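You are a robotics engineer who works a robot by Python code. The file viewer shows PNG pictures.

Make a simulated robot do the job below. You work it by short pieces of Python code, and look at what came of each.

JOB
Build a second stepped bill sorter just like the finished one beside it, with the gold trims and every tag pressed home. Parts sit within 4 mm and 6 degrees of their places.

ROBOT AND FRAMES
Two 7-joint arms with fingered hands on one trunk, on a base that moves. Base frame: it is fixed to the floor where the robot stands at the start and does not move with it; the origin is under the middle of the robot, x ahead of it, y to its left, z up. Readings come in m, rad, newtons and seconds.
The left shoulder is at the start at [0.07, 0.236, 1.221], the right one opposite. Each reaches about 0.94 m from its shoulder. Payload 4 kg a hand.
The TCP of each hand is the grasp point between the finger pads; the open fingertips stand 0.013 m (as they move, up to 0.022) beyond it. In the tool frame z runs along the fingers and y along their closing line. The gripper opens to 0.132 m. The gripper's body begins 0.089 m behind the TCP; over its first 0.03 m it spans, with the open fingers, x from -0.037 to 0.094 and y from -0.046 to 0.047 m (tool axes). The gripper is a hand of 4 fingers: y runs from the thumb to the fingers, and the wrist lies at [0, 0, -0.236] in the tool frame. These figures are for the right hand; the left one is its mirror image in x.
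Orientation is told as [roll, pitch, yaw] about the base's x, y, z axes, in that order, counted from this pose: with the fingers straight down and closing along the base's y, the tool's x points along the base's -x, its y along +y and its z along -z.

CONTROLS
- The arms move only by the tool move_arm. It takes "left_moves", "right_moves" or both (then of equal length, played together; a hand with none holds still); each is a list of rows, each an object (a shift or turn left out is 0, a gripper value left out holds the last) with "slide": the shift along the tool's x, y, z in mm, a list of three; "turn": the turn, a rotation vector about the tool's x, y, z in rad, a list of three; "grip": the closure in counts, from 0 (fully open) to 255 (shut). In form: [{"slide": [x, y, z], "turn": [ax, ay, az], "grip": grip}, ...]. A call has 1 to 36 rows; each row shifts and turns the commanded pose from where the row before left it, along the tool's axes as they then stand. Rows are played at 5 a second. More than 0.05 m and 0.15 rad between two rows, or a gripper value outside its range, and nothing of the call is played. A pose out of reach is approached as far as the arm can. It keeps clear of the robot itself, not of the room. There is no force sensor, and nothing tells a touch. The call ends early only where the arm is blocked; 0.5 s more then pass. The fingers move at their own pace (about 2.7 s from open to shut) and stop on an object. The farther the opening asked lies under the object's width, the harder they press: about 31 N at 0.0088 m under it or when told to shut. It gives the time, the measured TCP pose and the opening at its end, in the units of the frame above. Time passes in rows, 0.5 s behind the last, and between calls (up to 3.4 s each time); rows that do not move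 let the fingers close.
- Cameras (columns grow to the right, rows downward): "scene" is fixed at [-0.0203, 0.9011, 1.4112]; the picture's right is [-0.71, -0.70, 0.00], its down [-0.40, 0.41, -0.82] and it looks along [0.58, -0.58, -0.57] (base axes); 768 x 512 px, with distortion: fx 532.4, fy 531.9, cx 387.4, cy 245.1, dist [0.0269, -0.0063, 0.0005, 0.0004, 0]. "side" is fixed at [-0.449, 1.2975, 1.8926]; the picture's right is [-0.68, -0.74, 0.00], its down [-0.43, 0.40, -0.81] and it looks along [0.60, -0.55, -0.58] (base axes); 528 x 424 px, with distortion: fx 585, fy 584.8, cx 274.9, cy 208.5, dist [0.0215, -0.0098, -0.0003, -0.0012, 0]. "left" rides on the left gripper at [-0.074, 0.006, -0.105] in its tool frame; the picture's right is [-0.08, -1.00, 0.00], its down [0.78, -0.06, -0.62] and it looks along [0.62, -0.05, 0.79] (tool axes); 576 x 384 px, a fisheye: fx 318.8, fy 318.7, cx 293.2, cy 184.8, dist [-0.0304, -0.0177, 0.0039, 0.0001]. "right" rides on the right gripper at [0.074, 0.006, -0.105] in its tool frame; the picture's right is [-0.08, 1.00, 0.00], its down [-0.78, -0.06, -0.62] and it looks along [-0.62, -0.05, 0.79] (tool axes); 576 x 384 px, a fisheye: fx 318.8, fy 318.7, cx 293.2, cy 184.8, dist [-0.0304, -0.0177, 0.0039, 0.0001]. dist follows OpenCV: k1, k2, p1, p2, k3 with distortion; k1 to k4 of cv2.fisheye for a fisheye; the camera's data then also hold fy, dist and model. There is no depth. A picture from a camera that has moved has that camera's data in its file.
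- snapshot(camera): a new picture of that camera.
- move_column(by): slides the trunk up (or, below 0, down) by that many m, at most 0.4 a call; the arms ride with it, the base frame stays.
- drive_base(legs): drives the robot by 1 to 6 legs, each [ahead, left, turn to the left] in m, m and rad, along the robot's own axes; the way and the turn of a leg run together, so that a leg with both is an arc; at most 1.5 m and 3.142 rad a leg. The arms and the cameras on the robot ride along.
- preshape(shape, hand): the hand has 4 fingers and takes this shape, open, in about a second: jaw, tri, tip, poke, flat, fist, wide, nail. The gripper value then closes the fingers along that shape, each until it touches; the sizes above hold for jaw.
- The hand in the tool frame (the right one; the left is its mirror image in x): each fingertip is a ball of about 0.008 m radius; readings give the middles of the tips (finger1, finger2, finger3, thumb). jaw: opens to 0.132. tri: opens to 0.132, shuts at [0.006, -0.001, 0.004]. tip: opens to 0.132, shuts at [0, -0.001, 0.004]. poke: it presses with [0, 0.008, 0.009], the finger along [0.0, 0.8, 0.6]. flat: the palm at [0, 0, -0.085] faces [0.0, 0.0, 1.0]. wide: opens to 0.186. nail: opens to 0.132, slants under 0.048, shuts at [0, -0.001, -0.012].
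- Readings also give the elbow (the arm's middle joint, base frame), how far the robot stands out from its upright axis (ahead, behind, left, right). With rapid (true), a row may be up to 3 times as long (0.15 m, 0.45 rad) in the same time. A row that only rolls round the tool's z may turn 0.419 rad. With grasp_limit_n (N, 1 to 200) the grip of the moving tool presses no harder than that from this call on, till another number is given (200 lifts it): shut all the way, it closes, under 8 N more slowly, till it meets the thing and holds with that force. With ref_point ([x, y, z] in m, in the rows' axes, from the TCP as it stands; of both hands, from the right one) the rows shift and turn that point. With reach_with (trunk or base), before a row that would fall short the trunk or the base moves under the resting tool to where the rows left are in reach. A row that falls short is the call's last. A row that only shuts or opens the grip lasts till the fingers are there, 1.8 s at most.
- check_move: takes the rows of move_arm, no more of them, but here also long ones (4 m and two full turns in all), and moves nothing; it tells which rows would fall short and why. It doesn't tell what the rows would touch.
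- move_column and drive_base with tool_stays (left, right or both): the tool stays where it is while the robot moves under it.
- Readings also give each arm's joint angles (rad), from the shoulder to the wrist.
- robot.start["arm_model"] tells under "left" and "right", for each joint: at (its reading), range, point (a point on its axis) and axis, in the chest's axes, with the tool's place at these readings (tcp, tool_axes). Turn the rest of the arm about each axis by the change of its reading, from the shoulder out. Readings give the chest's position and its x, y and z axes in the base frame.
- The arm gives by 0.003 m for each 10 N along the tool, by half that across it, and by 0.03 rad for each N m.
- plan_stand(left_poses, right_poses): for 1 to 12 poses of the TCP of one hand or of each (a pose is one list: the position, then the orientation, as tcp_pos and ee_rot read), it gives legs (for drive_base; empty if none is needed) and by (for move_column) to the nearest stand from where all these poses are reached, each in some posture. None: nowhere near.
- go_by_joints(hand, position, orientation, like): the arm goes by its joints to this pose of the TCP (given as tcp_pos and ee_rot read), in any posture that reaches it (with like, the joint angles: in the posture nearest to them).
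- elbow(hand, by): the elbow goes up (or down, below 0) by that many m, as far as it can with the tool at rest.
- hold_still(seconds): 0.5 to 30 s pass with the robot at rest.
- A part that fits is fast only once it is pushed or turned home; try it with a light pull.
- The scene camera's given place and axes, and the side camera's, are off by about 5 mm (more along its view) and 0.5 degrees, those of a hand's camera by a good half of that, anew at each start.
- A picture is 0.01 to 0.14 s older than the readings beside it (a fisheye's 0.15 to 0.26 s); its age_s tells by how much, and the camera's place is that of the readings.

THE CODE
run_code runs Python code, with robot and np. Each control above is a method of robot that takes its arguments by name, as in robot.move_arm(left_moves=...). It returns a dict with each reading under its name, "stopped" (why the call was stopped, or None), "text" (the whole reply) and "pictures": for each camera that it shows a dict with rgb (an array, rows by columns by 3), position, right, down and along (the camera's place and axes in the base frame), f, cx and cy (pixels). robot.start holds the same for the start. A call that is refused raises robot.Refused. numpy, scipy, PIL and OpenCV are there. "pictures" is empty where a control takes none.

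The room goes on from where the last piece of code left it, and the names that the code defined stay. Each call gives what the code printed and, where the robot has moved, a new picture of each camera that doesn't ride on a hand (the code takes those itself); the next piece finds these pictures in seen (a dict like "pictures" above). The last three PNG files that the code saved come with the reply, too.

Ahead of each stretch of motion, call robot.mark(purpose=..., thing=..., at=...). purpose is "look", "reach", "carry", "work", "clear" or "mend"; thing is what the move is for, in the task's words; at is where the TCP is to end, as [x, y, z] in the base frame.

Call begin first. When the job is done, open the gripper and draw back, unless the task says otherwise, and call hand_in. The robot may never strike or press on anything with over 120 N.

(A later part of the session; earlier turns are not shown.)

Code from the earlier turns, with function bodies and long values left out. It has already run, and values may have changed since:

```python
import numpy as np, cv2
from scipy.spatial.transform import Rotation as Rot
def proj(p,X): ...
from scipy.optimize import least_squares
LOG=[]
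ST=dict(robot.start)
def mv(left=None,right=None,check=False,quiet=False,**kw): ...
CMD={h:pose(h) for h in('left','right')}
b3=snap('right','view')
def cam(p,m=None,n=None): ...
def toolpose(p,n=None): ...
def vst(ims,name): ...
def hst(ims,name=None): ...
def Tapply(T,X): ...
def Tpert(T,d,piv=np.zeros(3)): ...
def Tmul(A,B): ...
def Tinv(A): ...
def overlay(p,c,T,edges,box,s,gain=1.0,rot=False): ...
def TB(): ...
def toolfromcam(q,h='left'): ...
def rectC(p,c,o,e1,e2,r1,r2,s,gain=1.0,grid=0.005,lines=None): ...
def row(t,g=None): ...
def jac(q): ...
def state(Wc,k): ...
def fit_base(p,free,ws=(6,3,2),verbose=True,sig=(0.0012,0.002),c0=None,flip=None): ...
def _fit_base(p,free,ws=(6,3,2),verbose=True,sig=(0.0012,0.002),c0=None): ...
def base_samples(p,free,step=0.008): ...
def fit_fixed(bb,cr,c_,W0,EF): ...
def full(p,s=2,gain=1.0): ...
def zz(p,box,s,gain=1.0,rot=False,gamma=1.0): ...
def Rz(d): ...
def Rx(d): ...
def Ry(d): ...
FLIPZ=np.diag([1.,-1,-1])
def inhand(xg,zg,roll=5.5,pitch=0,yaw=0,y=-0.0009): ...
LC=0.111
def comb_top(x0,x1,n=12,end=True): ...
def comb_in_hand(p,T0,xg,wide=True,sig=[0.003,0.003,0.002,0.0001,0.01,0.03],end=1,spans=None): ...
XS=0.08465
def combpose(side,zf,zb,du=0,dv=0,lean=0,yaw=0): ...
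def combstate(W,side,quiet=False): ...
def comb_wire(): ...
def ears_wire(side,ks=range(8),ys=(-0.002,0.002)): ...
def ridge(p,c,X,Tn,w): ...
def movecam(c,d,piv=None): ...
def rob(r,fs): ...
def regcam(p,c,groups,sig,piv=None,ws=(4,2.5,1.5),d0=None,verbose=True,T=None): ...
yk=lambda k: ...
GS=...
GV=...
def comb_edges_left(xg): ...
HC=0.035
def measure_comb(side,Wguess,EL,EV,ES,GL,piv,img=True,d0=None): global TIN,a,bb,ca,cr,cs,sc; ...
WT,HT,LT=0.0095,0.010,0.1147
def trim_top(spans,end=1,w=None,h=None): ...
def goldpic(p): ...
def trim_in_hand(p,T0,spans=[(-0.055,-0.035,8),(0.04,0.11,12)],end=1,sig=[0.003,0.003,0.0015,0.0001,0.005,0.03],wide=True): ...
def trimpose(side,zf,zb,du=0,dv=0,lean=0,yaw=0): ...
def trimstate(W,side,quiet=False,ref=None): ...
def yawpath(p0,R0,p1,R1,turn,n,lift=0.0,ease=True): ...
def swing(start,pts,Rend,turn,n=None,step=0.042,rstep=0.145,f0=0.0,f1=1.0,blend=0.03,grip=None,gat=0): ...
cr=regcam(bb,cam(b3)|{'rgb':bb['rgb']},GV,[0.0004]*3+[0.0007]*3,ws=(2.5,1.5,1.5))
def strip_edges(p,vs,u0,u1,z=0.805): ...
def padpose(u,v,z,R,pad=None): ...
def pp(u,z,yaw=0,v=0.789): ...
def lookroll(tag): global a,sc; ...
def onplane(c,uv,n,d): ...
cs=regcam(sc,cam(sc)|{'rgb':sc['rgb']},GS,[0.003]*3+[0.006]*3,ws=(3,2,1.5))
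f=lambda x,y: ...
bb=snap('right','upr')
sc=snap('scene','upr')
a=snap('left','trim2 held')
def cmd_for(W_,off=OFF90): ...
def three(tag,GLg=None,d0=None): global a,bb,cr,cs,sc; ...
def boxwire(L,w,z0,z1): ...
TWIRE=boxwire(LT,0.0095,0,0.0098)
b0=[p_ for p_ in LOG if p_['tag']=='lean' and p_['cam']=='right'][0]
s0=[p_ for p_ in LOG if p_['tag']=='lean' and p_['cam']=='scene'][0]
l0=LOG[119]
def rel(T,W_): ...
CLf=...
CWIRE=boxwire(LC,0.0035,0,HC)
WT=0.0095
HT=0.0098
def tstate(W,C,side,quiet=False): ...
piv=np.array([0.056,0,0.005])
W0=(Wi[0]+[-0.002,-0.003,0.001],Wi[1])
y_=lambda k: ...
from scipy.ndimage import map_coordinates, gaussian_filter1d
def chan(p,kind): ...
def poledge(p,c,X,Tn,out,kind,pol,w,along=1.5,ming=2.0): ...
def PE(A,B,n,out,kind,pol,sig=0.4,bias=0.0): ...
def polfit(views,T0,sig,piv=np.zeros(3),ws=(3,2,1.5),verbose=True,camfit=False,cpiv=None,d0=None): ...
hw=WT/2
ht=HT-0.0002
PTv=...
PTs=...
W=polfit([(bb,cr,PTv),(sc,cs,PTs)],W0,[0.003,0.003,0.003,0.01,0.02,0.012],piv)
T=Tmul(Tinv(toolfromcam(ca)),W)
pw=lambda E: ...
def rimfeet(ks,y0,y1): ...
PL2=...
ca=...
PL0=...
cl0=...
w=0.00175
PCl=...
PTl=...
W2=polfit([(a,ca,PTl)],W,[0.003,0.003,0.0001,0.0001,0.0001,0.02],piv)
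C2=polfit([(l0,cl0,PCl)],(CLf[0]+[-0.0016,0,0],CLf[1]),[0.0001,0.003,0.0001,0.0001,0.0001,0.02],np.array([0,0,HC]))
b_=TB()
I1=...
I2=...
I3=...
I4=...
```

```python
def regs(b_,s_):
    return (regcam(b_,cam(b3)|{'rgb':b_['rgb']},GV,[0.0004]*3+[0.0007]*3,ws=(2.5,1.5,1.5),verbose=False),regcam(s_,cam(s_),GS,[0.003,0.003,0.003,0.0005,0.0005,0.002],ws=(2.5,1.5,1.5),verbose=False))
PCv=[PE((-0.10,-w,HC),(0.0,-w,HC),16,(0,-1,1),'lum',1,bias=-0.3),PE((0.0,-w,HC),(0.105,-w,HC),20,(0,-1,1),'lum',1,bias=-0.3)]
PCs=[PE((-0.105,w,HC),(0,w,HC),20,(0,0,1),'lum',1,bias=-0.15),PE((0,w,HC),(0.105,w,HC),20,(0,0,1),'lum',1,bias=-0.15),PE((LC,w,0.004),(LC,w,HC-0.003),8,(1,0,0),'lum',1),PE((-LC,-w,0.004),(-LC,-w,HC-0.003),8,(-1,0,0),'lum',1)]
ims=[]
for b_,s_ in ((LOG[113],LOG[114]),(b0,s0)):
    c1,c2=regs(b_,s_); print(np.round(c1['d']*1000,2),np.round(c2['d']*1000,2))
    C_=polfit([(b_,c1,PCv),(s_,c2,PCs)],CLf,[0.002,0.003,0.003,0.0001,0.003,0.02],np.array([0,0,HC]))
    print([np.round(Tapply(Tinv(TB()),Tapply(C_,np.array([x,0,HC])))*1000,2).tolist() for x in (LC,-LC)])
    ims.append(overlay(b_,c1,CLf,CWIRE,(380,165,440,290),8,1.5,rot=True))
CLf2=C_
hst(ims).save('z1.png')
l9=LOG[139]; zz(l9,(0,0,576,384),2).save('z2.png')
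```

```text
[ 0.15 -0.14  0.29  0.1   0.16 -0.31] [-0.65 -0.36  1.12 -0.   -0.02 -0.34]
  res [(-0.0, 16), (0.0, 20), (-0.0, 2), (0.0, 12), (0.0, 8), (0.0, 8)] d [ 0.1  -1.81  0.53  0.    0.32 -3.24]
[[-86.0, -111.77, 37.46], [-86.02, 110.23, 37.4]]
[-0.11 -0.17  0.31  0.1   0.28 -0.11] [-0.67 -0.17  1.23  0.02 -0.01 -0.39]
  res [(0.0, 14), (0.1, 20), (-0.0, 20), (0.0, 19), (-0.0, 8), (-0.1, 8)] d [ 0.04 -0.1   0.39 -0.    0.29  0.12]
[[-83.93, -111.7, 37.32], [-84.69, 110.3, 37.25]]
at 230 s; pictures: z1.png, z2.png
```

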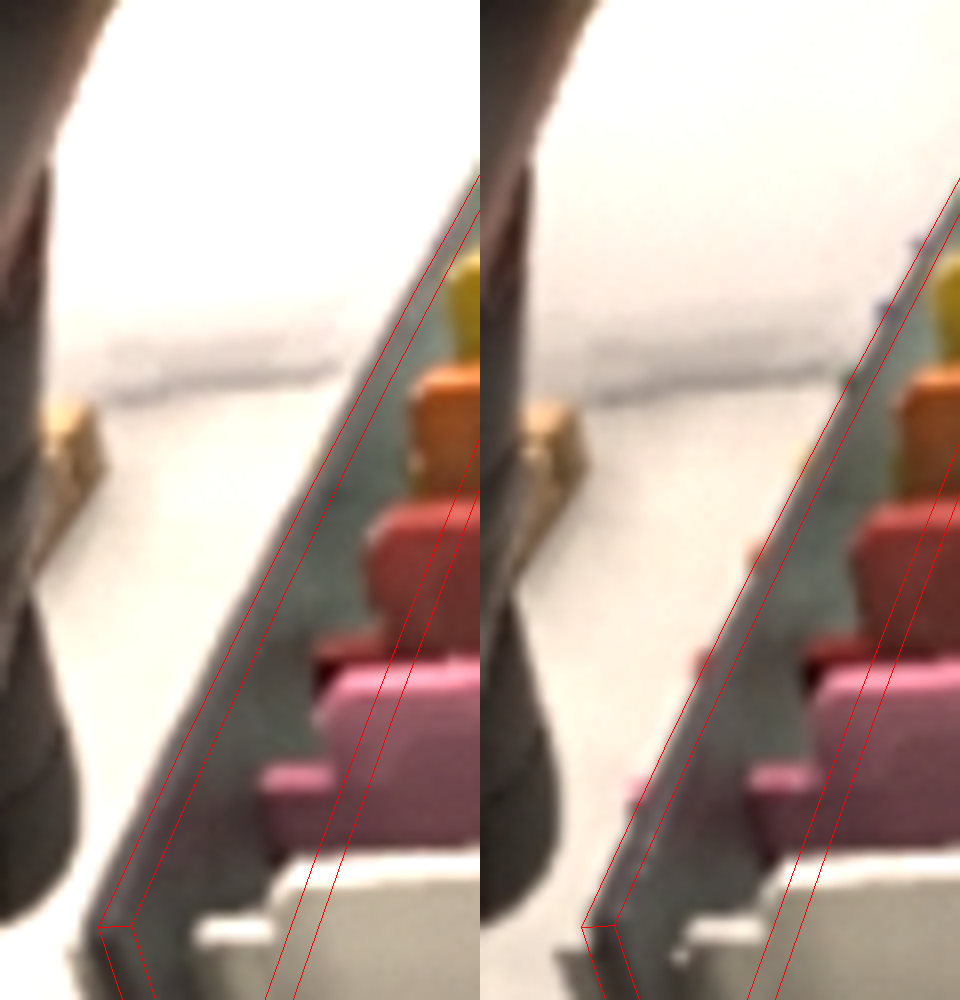

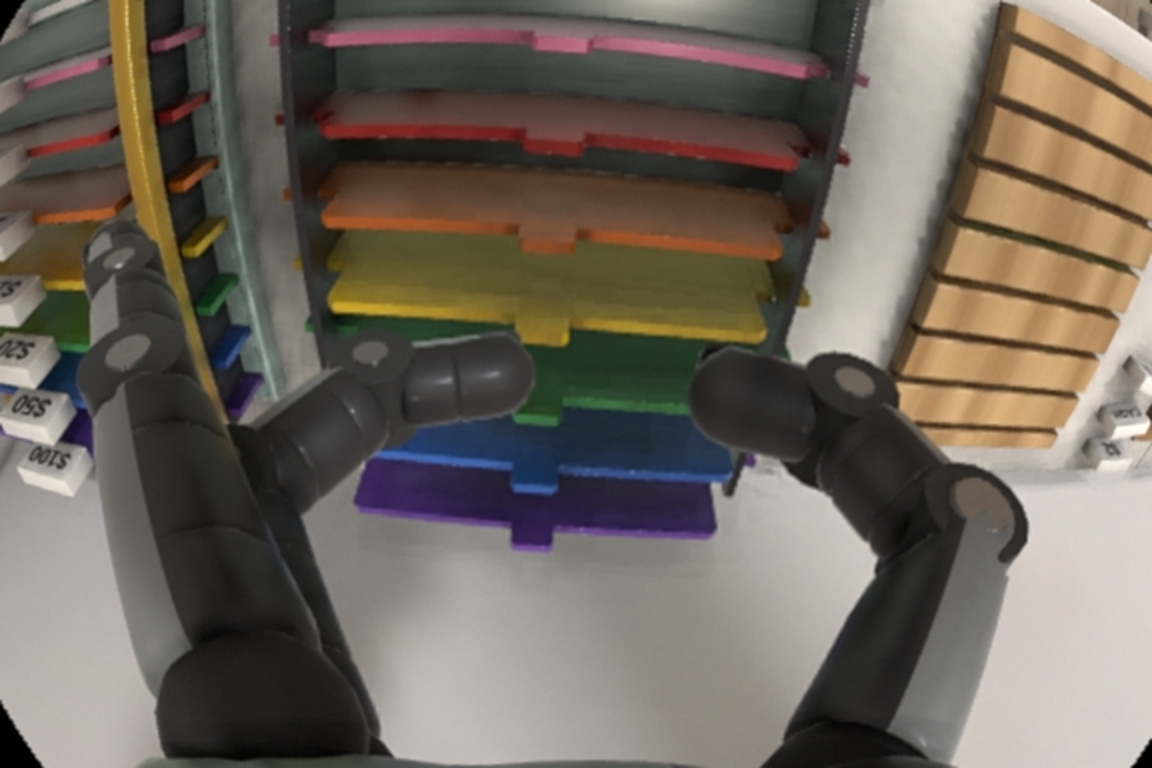

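```python
CLf=CLf2
def meas_trim(Wg,tag='trim',img=True,C=None,ws=(2.5,1.5,1.5)):
    global W,W2,ca
    C=CLf if C is None else C
    three(tag)
    W=polfit([(bb,cr,PTv),(sc,cs,PTs)],Wg,[0.003,0.003,0.003,0.01,0.02,0.012],piv,ws=ws); o1=tstate(W,C,-1)
    ca=polfit([(a,cam(a),PL2)],TB(),[0.002,0.002,0.0012,0.004,0.004,0.005],camfit=True,cpiv=toolpose(a)[0]+[0,0,0.1],ws=(4,3,2))
    W2=polfit([(a,ca,PTl)],W,[0.003,0.003,0.0001,0.0001,0.0001,0.02],piv); W2=(W2[0]+[0.00035,0,0],W2[1]); o2=tstate(W2,C,-1)
    if img:
        hst([overlay(bb,cr,[W,C],[TWIRE,CWIRE],(375,135,445,290),7,1.4,rot=True),zz(bb,(375,135,445,290),7,gain=1.4,rot=True),overlay(a,ca,[W2,TB()],[TWIRE,pw(PL2)],(250,0,350,271),4,1.3)]).save('z1.png')
        vst([overlay(sc,cs,[W,C],[TWIRE,CWIRE],(218,185,345,230),11,1.5),zz(sc,(218,185,345,230),11,gain=1.5)],'z2.png')
    return o1,o2
def nudge(t,Wc,duf=0,dub=0,dv=0,dzf=0,dzb=0,dlean=0):
    """move the commanded pose so that the trim's ends shift by these mm"""
    R=Rx(np.degrees((dzb-dzf)/1000/(2*LT)))@Rz(-np.degrees((dub-duf)/1000/(2*LT)))@Ry(dlean); c_=Wc[0]
    sh=np.array([(duf+dub)/2,dv,(dzf+dzb)/2])/1000
    return (c_+sh+R@(t[0]-c_),R@t[1]),(c_+sh,R@Wc[1])
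t1,Wg=nudge(CMD['left'],W,duf=3.7,dub=3.0,dv=2.2,dzf=-3.2,dzb=-3.2)
tm,_=nudge(CMD['left'],W,duf=3.7,dub=3.0,dv=2.2,dzf=-0.5,dzb=-0.5)
r=mv(left=[row(tm),row(t1)])
```

```text
left T [0.4498 0.7275 0.863 ] rpyT [ 4.98 -2.98 89.77] gap 0.0055 q [1.71, 0.517, -2.079, 1.813, -1.211, -0.026, -1.429] elb [0.22 0.71 1.3 ]
   err mm [-0.3 -0.8 -2.5] deg [-0.27 -0.01  0.21] rows 2 t 231.0
at 231 s; pictures: scene, side
```

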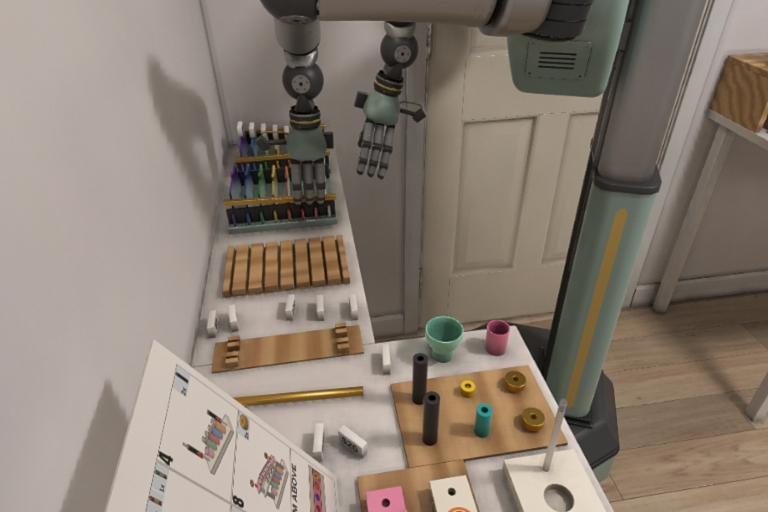

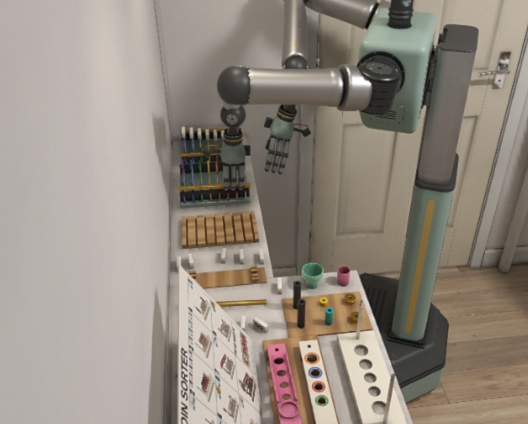

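```python
o1,o2=meas_trim(Wg)
```

```text
viewer [ 0.11 -0.11  0.31  0.12  0.22 -0.32] scene [ 0.17 -0.46  1.21 -0.03 -0.04 -0.08]
  res [(-0.2, 16), (0.5, 8), (0.3, 11), (-1.8, 1), (0.4, 8), (0.3, 14), (0.2, 14), (0.2, 13), (0.1, 5), (0.2, 5), (0.2, 5), (0.1, 5)] d [-0.44  0.99  0.18 -4.93 -1.75 -7.96]
 trim: {'uf': 0.11, 'vf': -0.85, 'zf': 1.85, 'ub': 2.88, 'vb': -1.01, 'zb': 9.9, 'lean': 0.58}
  res [(-0.0, 10), (0.1, 8), (-0.0, 8), (-0.0, 8), (0.1, 7), (-0.2, 8)] d [ 0.92 -0.56 -1.25 -0.13  0.57 -2.71]
  res [(-0.1, 9), (-0.0, 10), (-0.3, 7), (-0.4, 8), (0.0, 4)] d [-1.74  0.39  0.01 -0.   -0.   10.95]
 trim: {'uf': 1.51, 'vf': 0.88, 'zf': 1.91, 'ub': 1.77, 'vb': 0.73, 'zb': 9.99, 'lean': 0.58}
at 231 s; pictures: z1.png, z2.png
```

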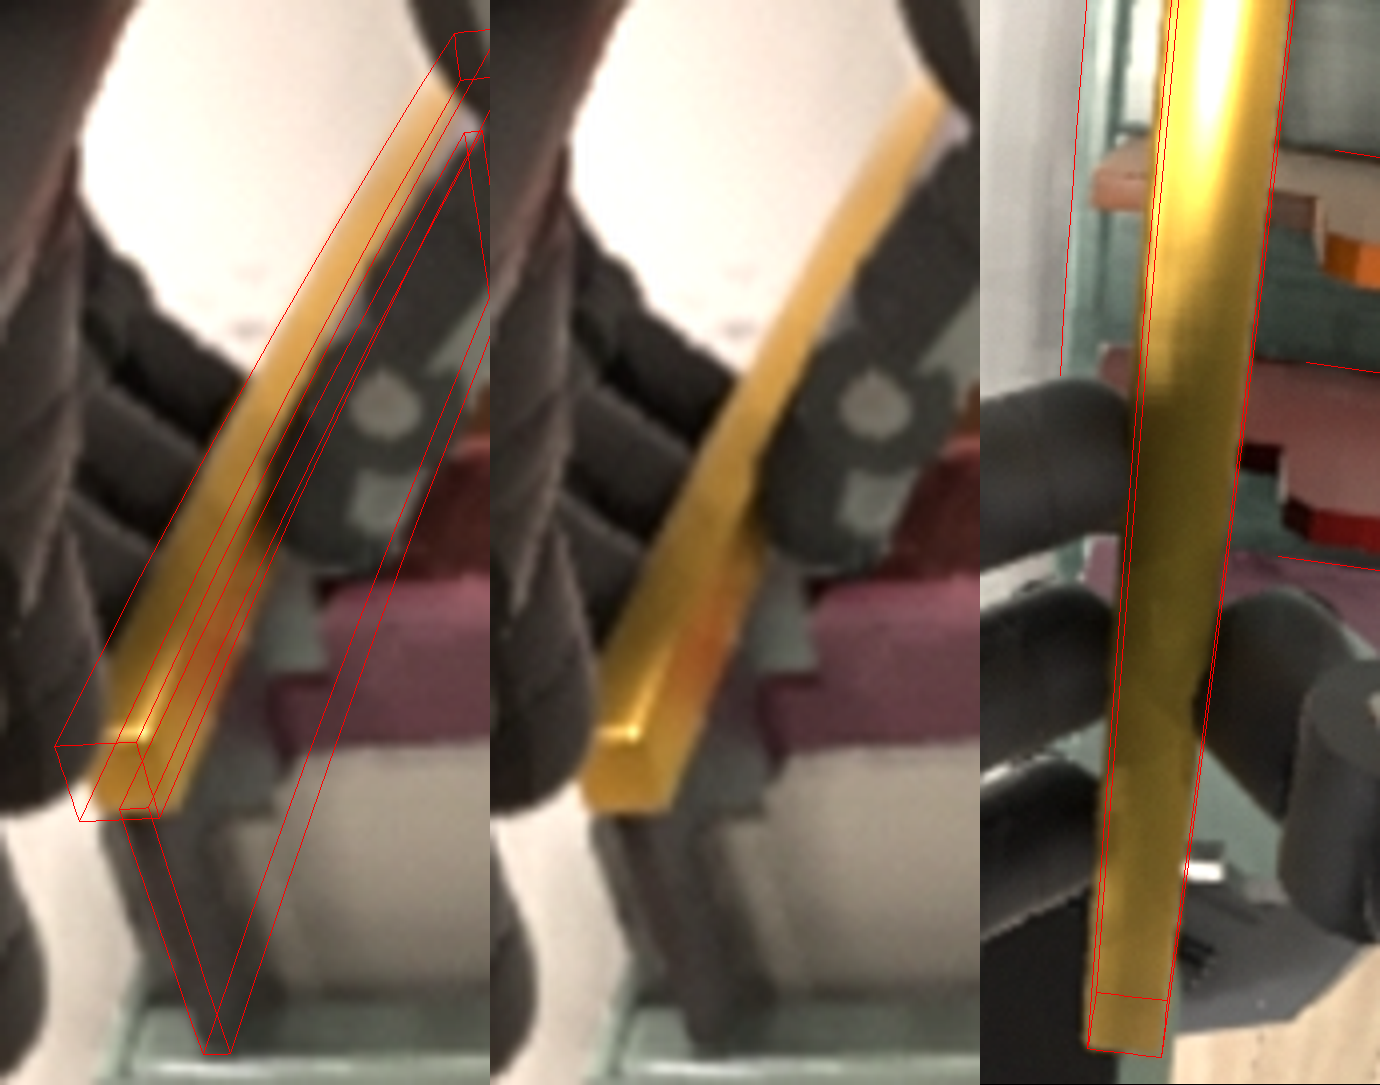

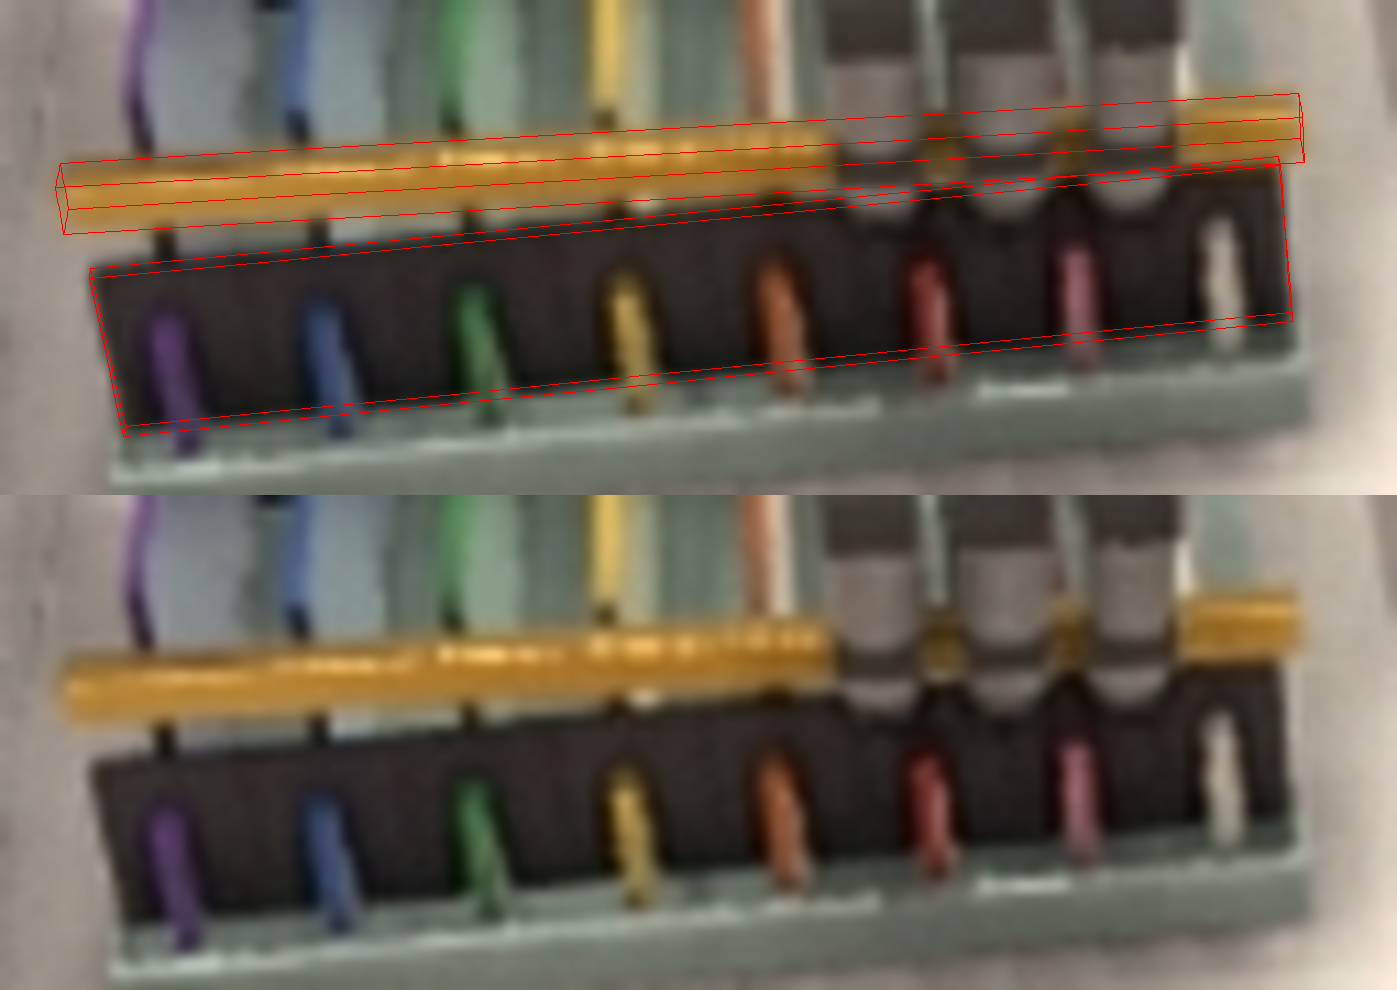

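```python
PTv=[PE((-0.06,-hw,ht),(0.0,-hw,ht),16,(0,-1,1),'blue',1,bias=-0.3),PE((0.035,-hw,ht),(0.085,-hw,ht),10,(0,-1,1),'gold',-1),PE((0.072,hw,0),(0.110,hw,0),12,(0,1,-1),'gold',-1),PE((LT,-0.003,0),(LT,0.003,0),5,(1,0,-1),'gold',-1)]
W=polfit([(bb,cr,PTv),(sc,cs,PTs)],W2,[0.003,0.003,0.003,0.01,0.02,0.012],piv,ws=(2.5,1.5,1.5)); tstate(W,CLf,-1)
def frontrect(p,c,side,y,s=22000):
    return rectC(p,c,Tapply(b_,np.array([side*XS,y,0])),b_[1][:,0],(0,0,1),(-0.014,0.014),(0.005,0.055),s,gain=1.7,grid=0.002)
hst([frontrect(bb,cr,-1,-0.1117),frontrect(bb,cr,-1,-0.1162)]).save('z1.png')
overlay(bb,cr,[W,CLf],[TWIRE,CWIRE],(375,135,445,290),7,1.4,rot=True).save('z2.png')
```

```text
res [(-0.1, 15), (0.1, 8), (-0.1, 12), (0.3, 5), (0.3, 11), (0.4, 12), (0.3, 14), (0.2, 14), (0.4, 3), (-0.2, 5), (-0.2, 5), (0.5, 2)] d [ 0.94  0.08  0.15 -2.71 -0.17  0.19]
 trim: {'uf': 1.59, 'vf': -0.07, 'zf': 2.05, 'ub': 1.81, 'vb': -0.21, 'zb': 10.08, 'lean': 0.73}
Traceback (most recent call last):
  File "code245", line 5, in <module>
    hst([frontrect(bb,cr,-1,-0.1117),frontrect(bb,cr,-1,-0.1162)]).save('z1.png')
         ~~~~~~~~~^^^^^^^^^^^^^^^^^^
  File "code245", line 4, in frontrect
    return rectC(p,c,Tapply(b_,np.array([side*XS,y,0])),b_[1][:,0],(0,0,1),(-0.014,0.014),(0.005,0.055),s,gain=1.7,grid=0.002)
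                     ~~~~~~^^^^^^^^^^^^^^^^^^^^^^^^^^^^
  File "code30", line 31, in Tapply
    def Tapply(T,X): return X@T[1].T+T[0]
                              ~^^^
KeyError: 1
at 231 s; pictures: none, as the robot has not moved
```

```python
def frontrect(p,c,side,y,s=22000):
    B_=TB(); return rectC(p,c,Tapply(B_,np.array([side*XS,y,0])),B_[1][:,0],(0,0,1),(-0.014,0.014),(0.005,0.055),s,gain=1.7,grid=0.002)
hst([frontrect(bb,cr,-1,-0.1117),frontrect(bb,cr,-1,-0.1158)]).save('z1.png')
overlay(bb,cr,[W,CLf],[TWIRE,CWIRE],(375,135,445,290),7,1.4,rot=True).save('z2.png')
```

```text
at 231 s; pictures: z1.png, z2.png
```

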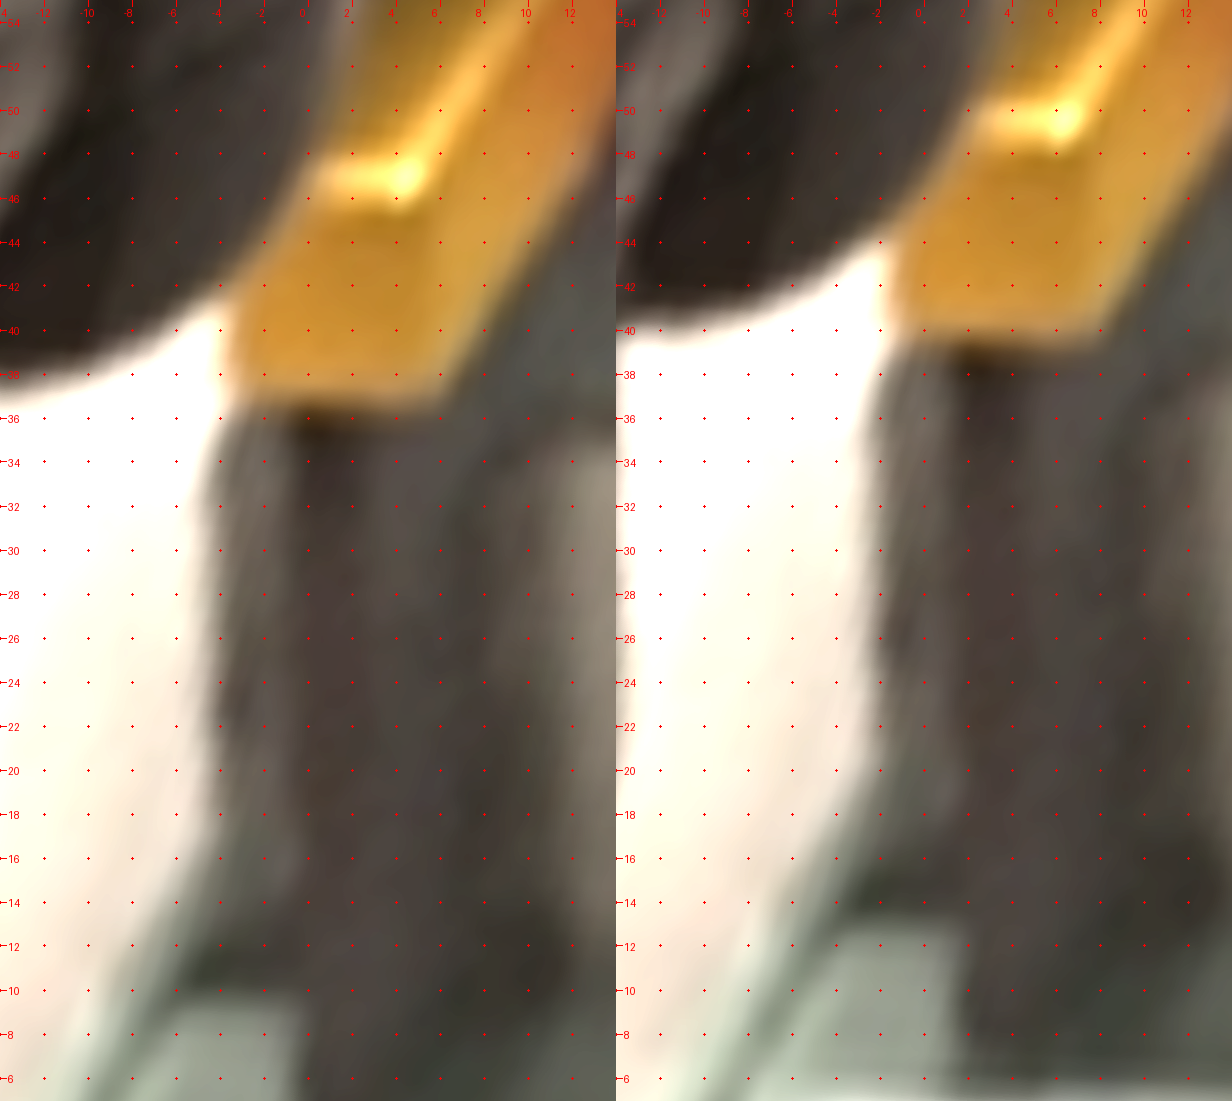

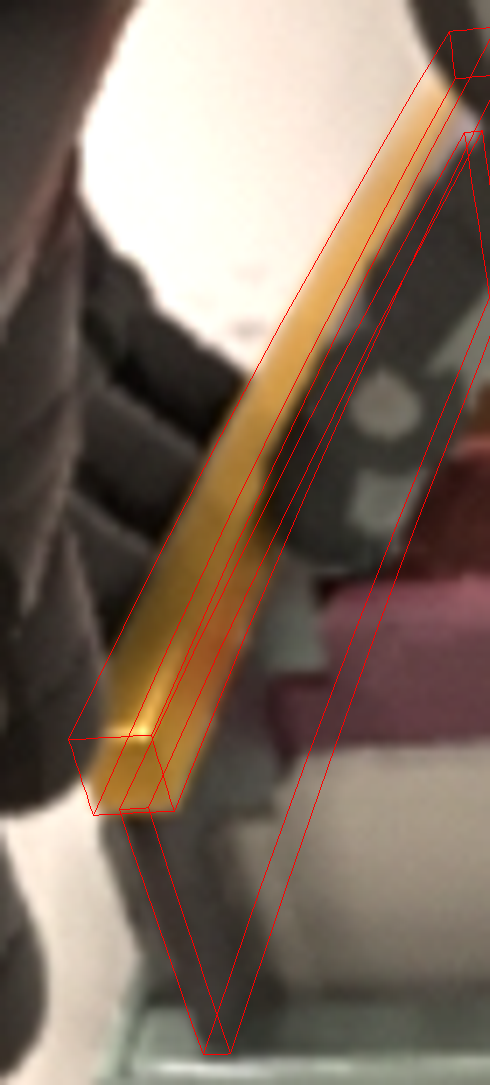

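```python
t1,Wg=nudge(CMD['left'],W,duf=-1.7,dub=-1.7,dv=-0.7,dzf=-0.5,dzb=-0.5)
r=mv(left=[row(t1)])
```

```text
left T [0.4479 0.7256 0.8642] rpyT [ 4.98 -2.98 89.77] gap 0.0055 q [1.71, 0.522, -2.079, 1.822, -1.211, -0.031, -1.426] elb [0.22 0.71 1.3 ]
   err mm [-0.5 -1.9 -0.8] deg [-0.27 -0.01  0.21] rows 1 t 231.5
at 232 s; pictures: scene, side
```

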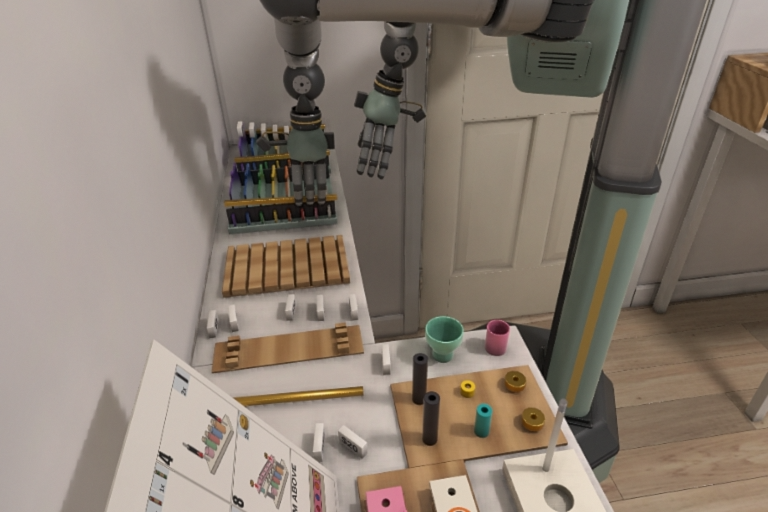

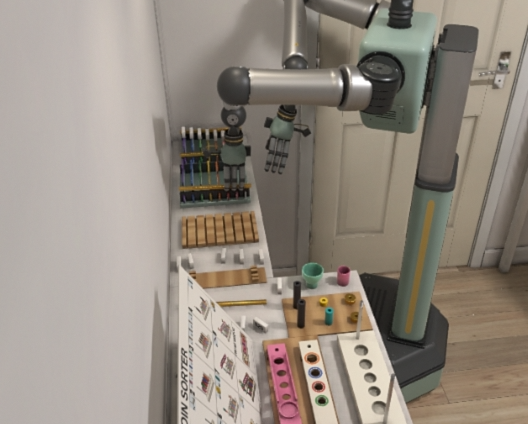

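```python
o1,o2=meas_trim(Wg)
hst([frontrect(bb,cr,-1,-0.1117),frontrect(bb,cr,-1,-0.1154+o1['vf']/1000)]).save('z3.png')
```

```text
viewer [ 0.02 -0.17  0.34  0.11  0.26 -0.25] scene [ 0.32 -0.41  1.03 -0.03 -0.03 -0.1 ]
  res [(-0.1, 14), (0.2, 8), (-0.1, 12), (0.3, 5), (0.3, 12), (0.4, 14), (0.3, 13), (0.1, 12), (0.5, 4), (-0.2, 5), (-0.2, 5), (0.4, 4)] d [ 0.71  0.61 -0.47 -2.38 -0.19 -0.15]
 trim: {'uf': 0.48, 'vf': -1.47, 'zf': 1.05, 'ub': 0.73, 'vb': -1.61, 'zb': 9.04, 'lean': 0.87}
  res [(0.0, 2), (0.1, 8), (0.1, 8), (-0.1, 8), (0.0, 8), (-0.1, 8)] d [-0.67  0.55 -1.17  0.45  1.16 -2.22]
  res [(0.0, 1), None, None, None, None] d [ 0.    0.88 -0.   -0.   -0.   -2.04]
 trim: {'uf': 1.59, 'vf': -1.47, 'zf': 1.04, 'ub': 2.31, 'vb': -1.61, 'zb': 9.02, 'lean': 0.87}
at 232 s; pictures: z1.png, z2.png, z3.png
```

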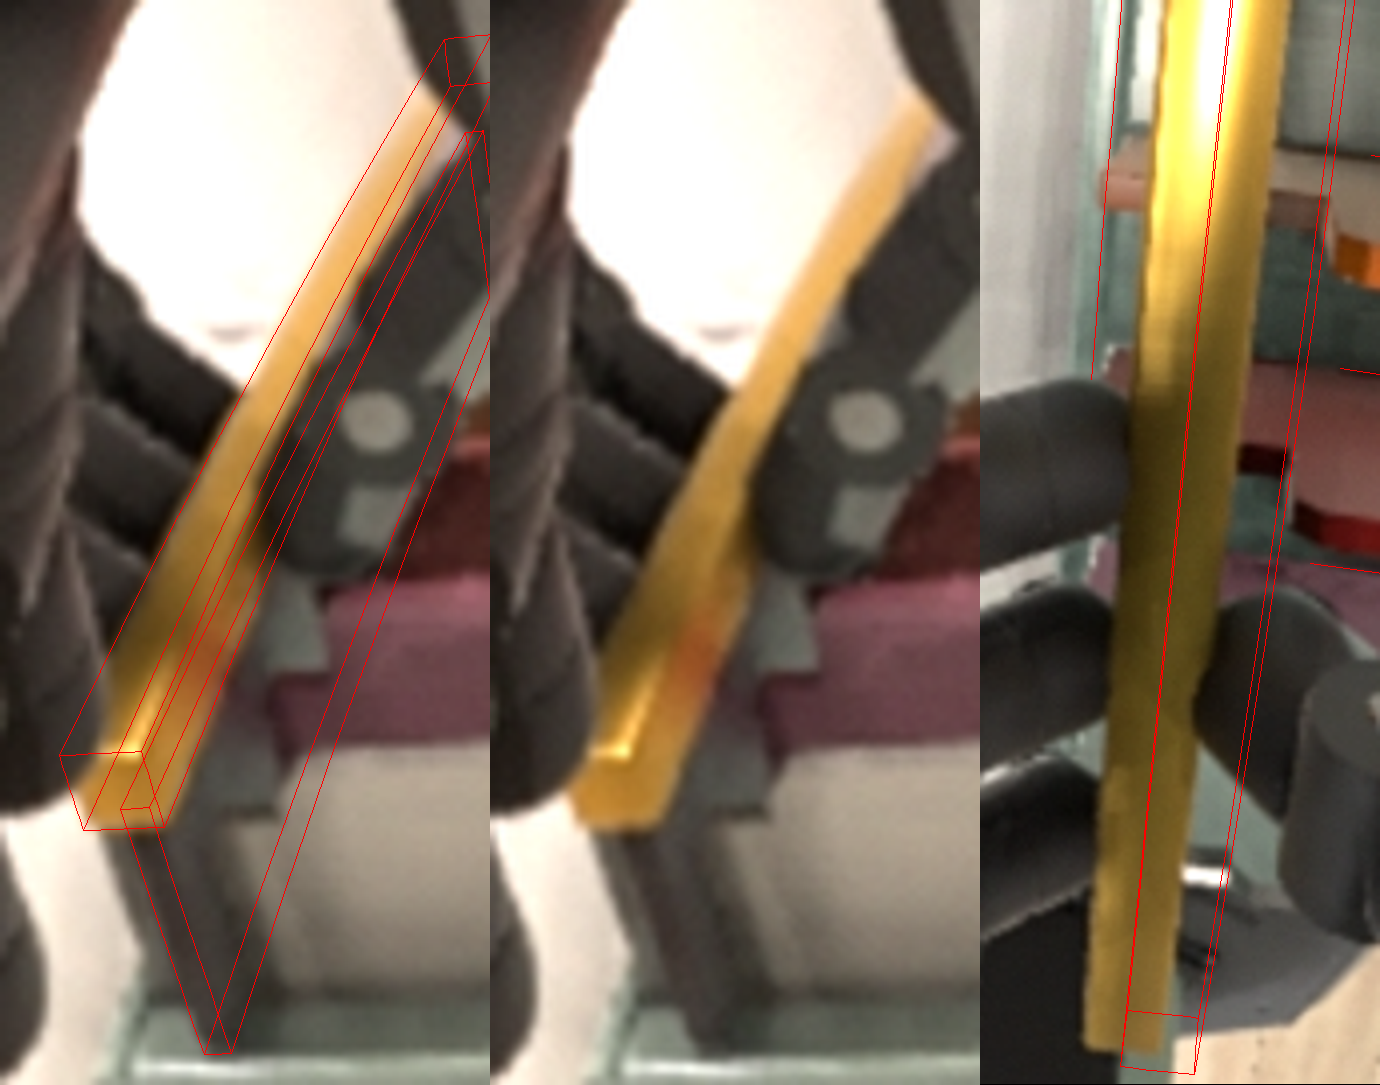

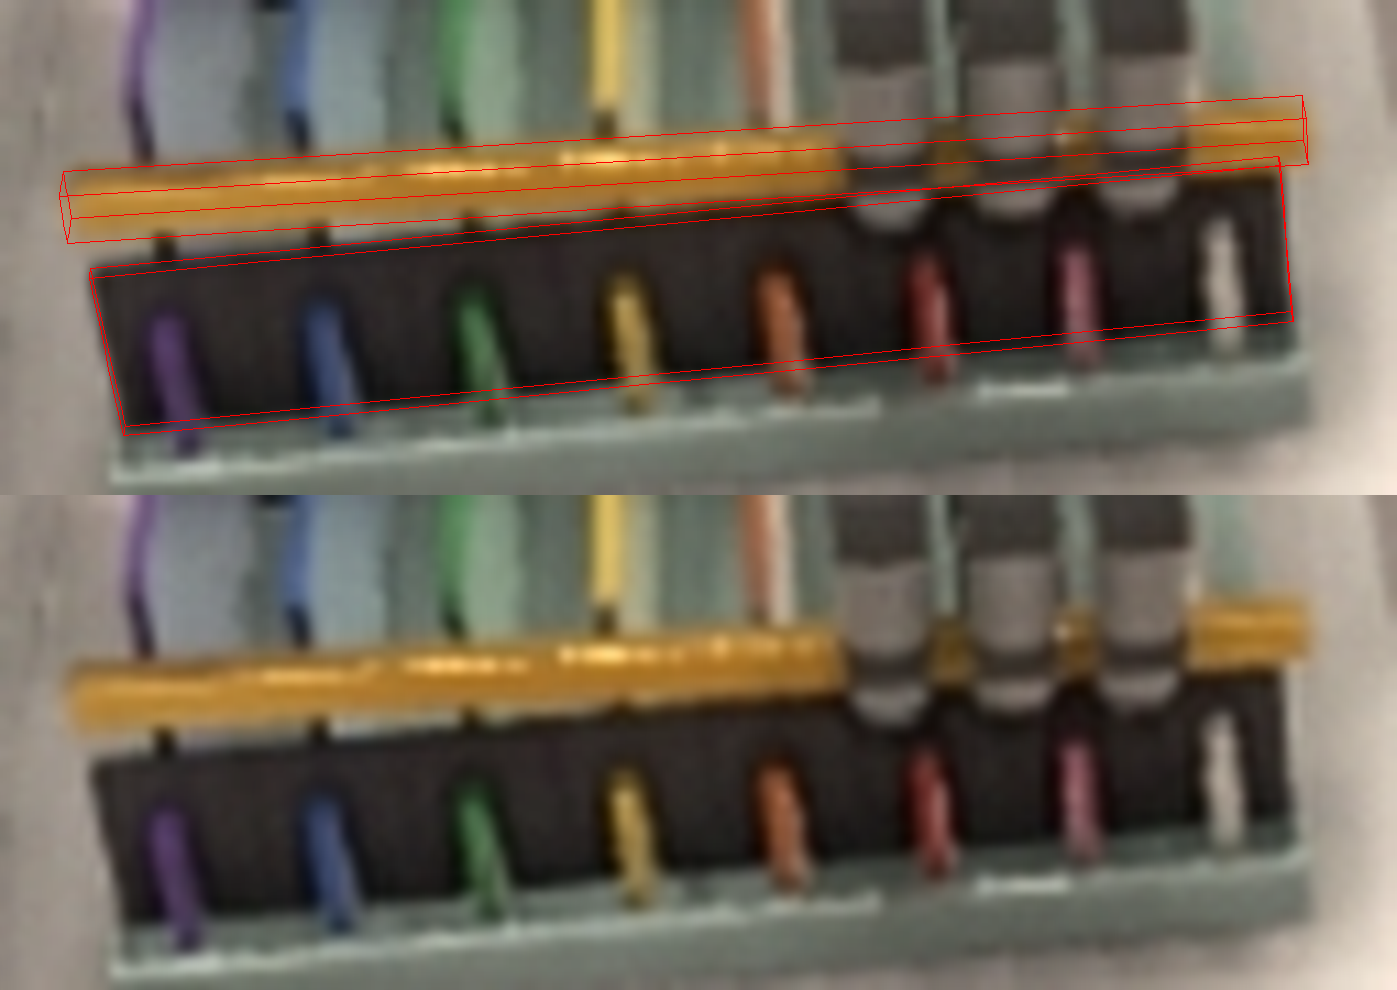

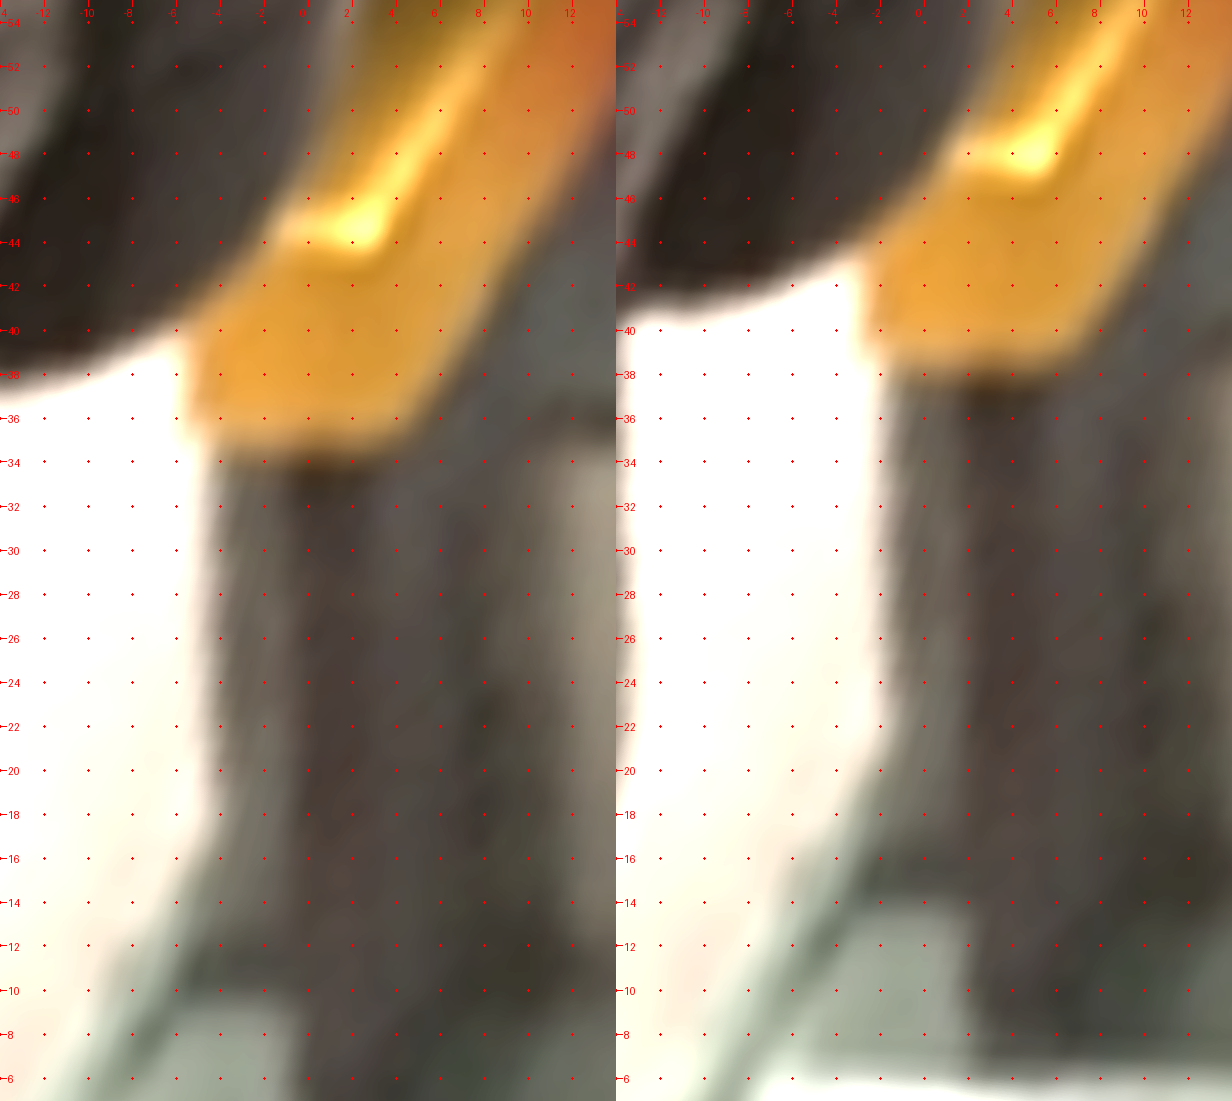

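```python
tm,_=nudge(CMD['left'],W,duf=-0.6,dub=-0.6,dv=0.2,dzf=-0.8,dzb=-0.8)
t1,Wg=nudge(CMD['left'],W,duf=-0.6,dub=-0.6,dv=0.2,dzf=-4.4,dzb=-4.4)
r=mv(left=[row(tm),row(t1)]); print(ST['left_fingertips'])
```

```text
left T [0.4475 0.728  0.8585] rpyT [ 4.98 -2.98 89.77] gap 0.0055 q [1.702, 0.52, -2.082, 1.815, -1.204, -0.037, -1.431] elb [0.22 0.71 1.3 ]
   err mm [-0.3  0.3 -2.1] deg [-0.27 -0.01  0.21] rows 2 t 232.2
[[-0.0232, 0.0107, 0.0053], [0.0007, 0.0111, 0.0041], [0.0231, 0.0115, 0.0047], [0.0, -0.0115, 0.0026]]
at 232 s; pictures: scene, side
```

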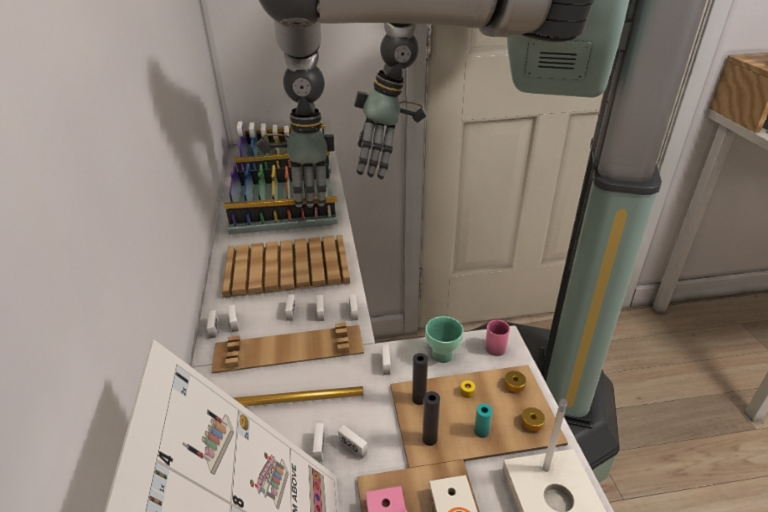

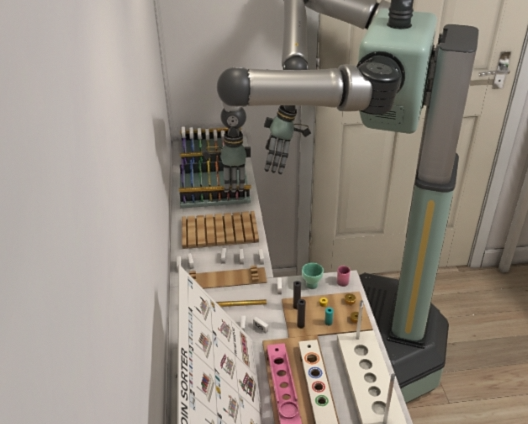

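```python
def meas_trim(Wg,tag='trim',ws=(2.5,1.5,1.5)):
    global W
    three(tag)
    W=polfit([(bb,cr,PTv),(sc,cs,PTs)],Wg,[0.003,0.003,0.003,0.01,0.02,0.012],piv,ws=ws); o1=tstate(W,CLf,-1)
    hst([overlay(bb,cr,[W,CLf],[TWIRE,CWIRE],(375,135,445,290),7,1.4,rot=True),zz(bb,(375,135,445,290),7,gain=1.4,rot=True),zz(a,(250,0,350,271),4,gain=1.3)]).save('z1.png')
    vst([overlay(sc,cs,[W,CLf],[TWIRE,CWIRE],(218,185,345,230),11,1.5),zz(sc,(218,185,345,230),11,gain=1.5)],'z2.png')
    hst([frontrect(bb,cr,-1,-0.1117),frontrect(bb,cr,-1,-0.1154+o1['vf']/1000)]).save('z3.png')
    return o1
o1=meas_trim(Wg)
```

```text
viewer [-0.01 -0.28  0.46  0.12  0.3  -0.24] scene [ 0.33 -0.34  0.91 -0.02 -0.03 -0.17]
  res [(-0.1, 16), (0.0, 10), (0.0, 12), None, (0.3, 10), (0.1, 13), (0.1, 14), (0.2, 14), (0.1, 5), (-0.0, 5), (0.2, 5), (0.2, 5)] d [ 0.4  -1.77  0.19 -2.49  3.22  1.84]
 trim: {'uf': -1.8, 'vf': -1.66, 'zf': -3.33, 'ub': -1.95, 'vb': -1.82, 'zb': 5.4, 'lean': 1.01}
at 232 s; pictures: z1.png, z2.png, z3.png
```

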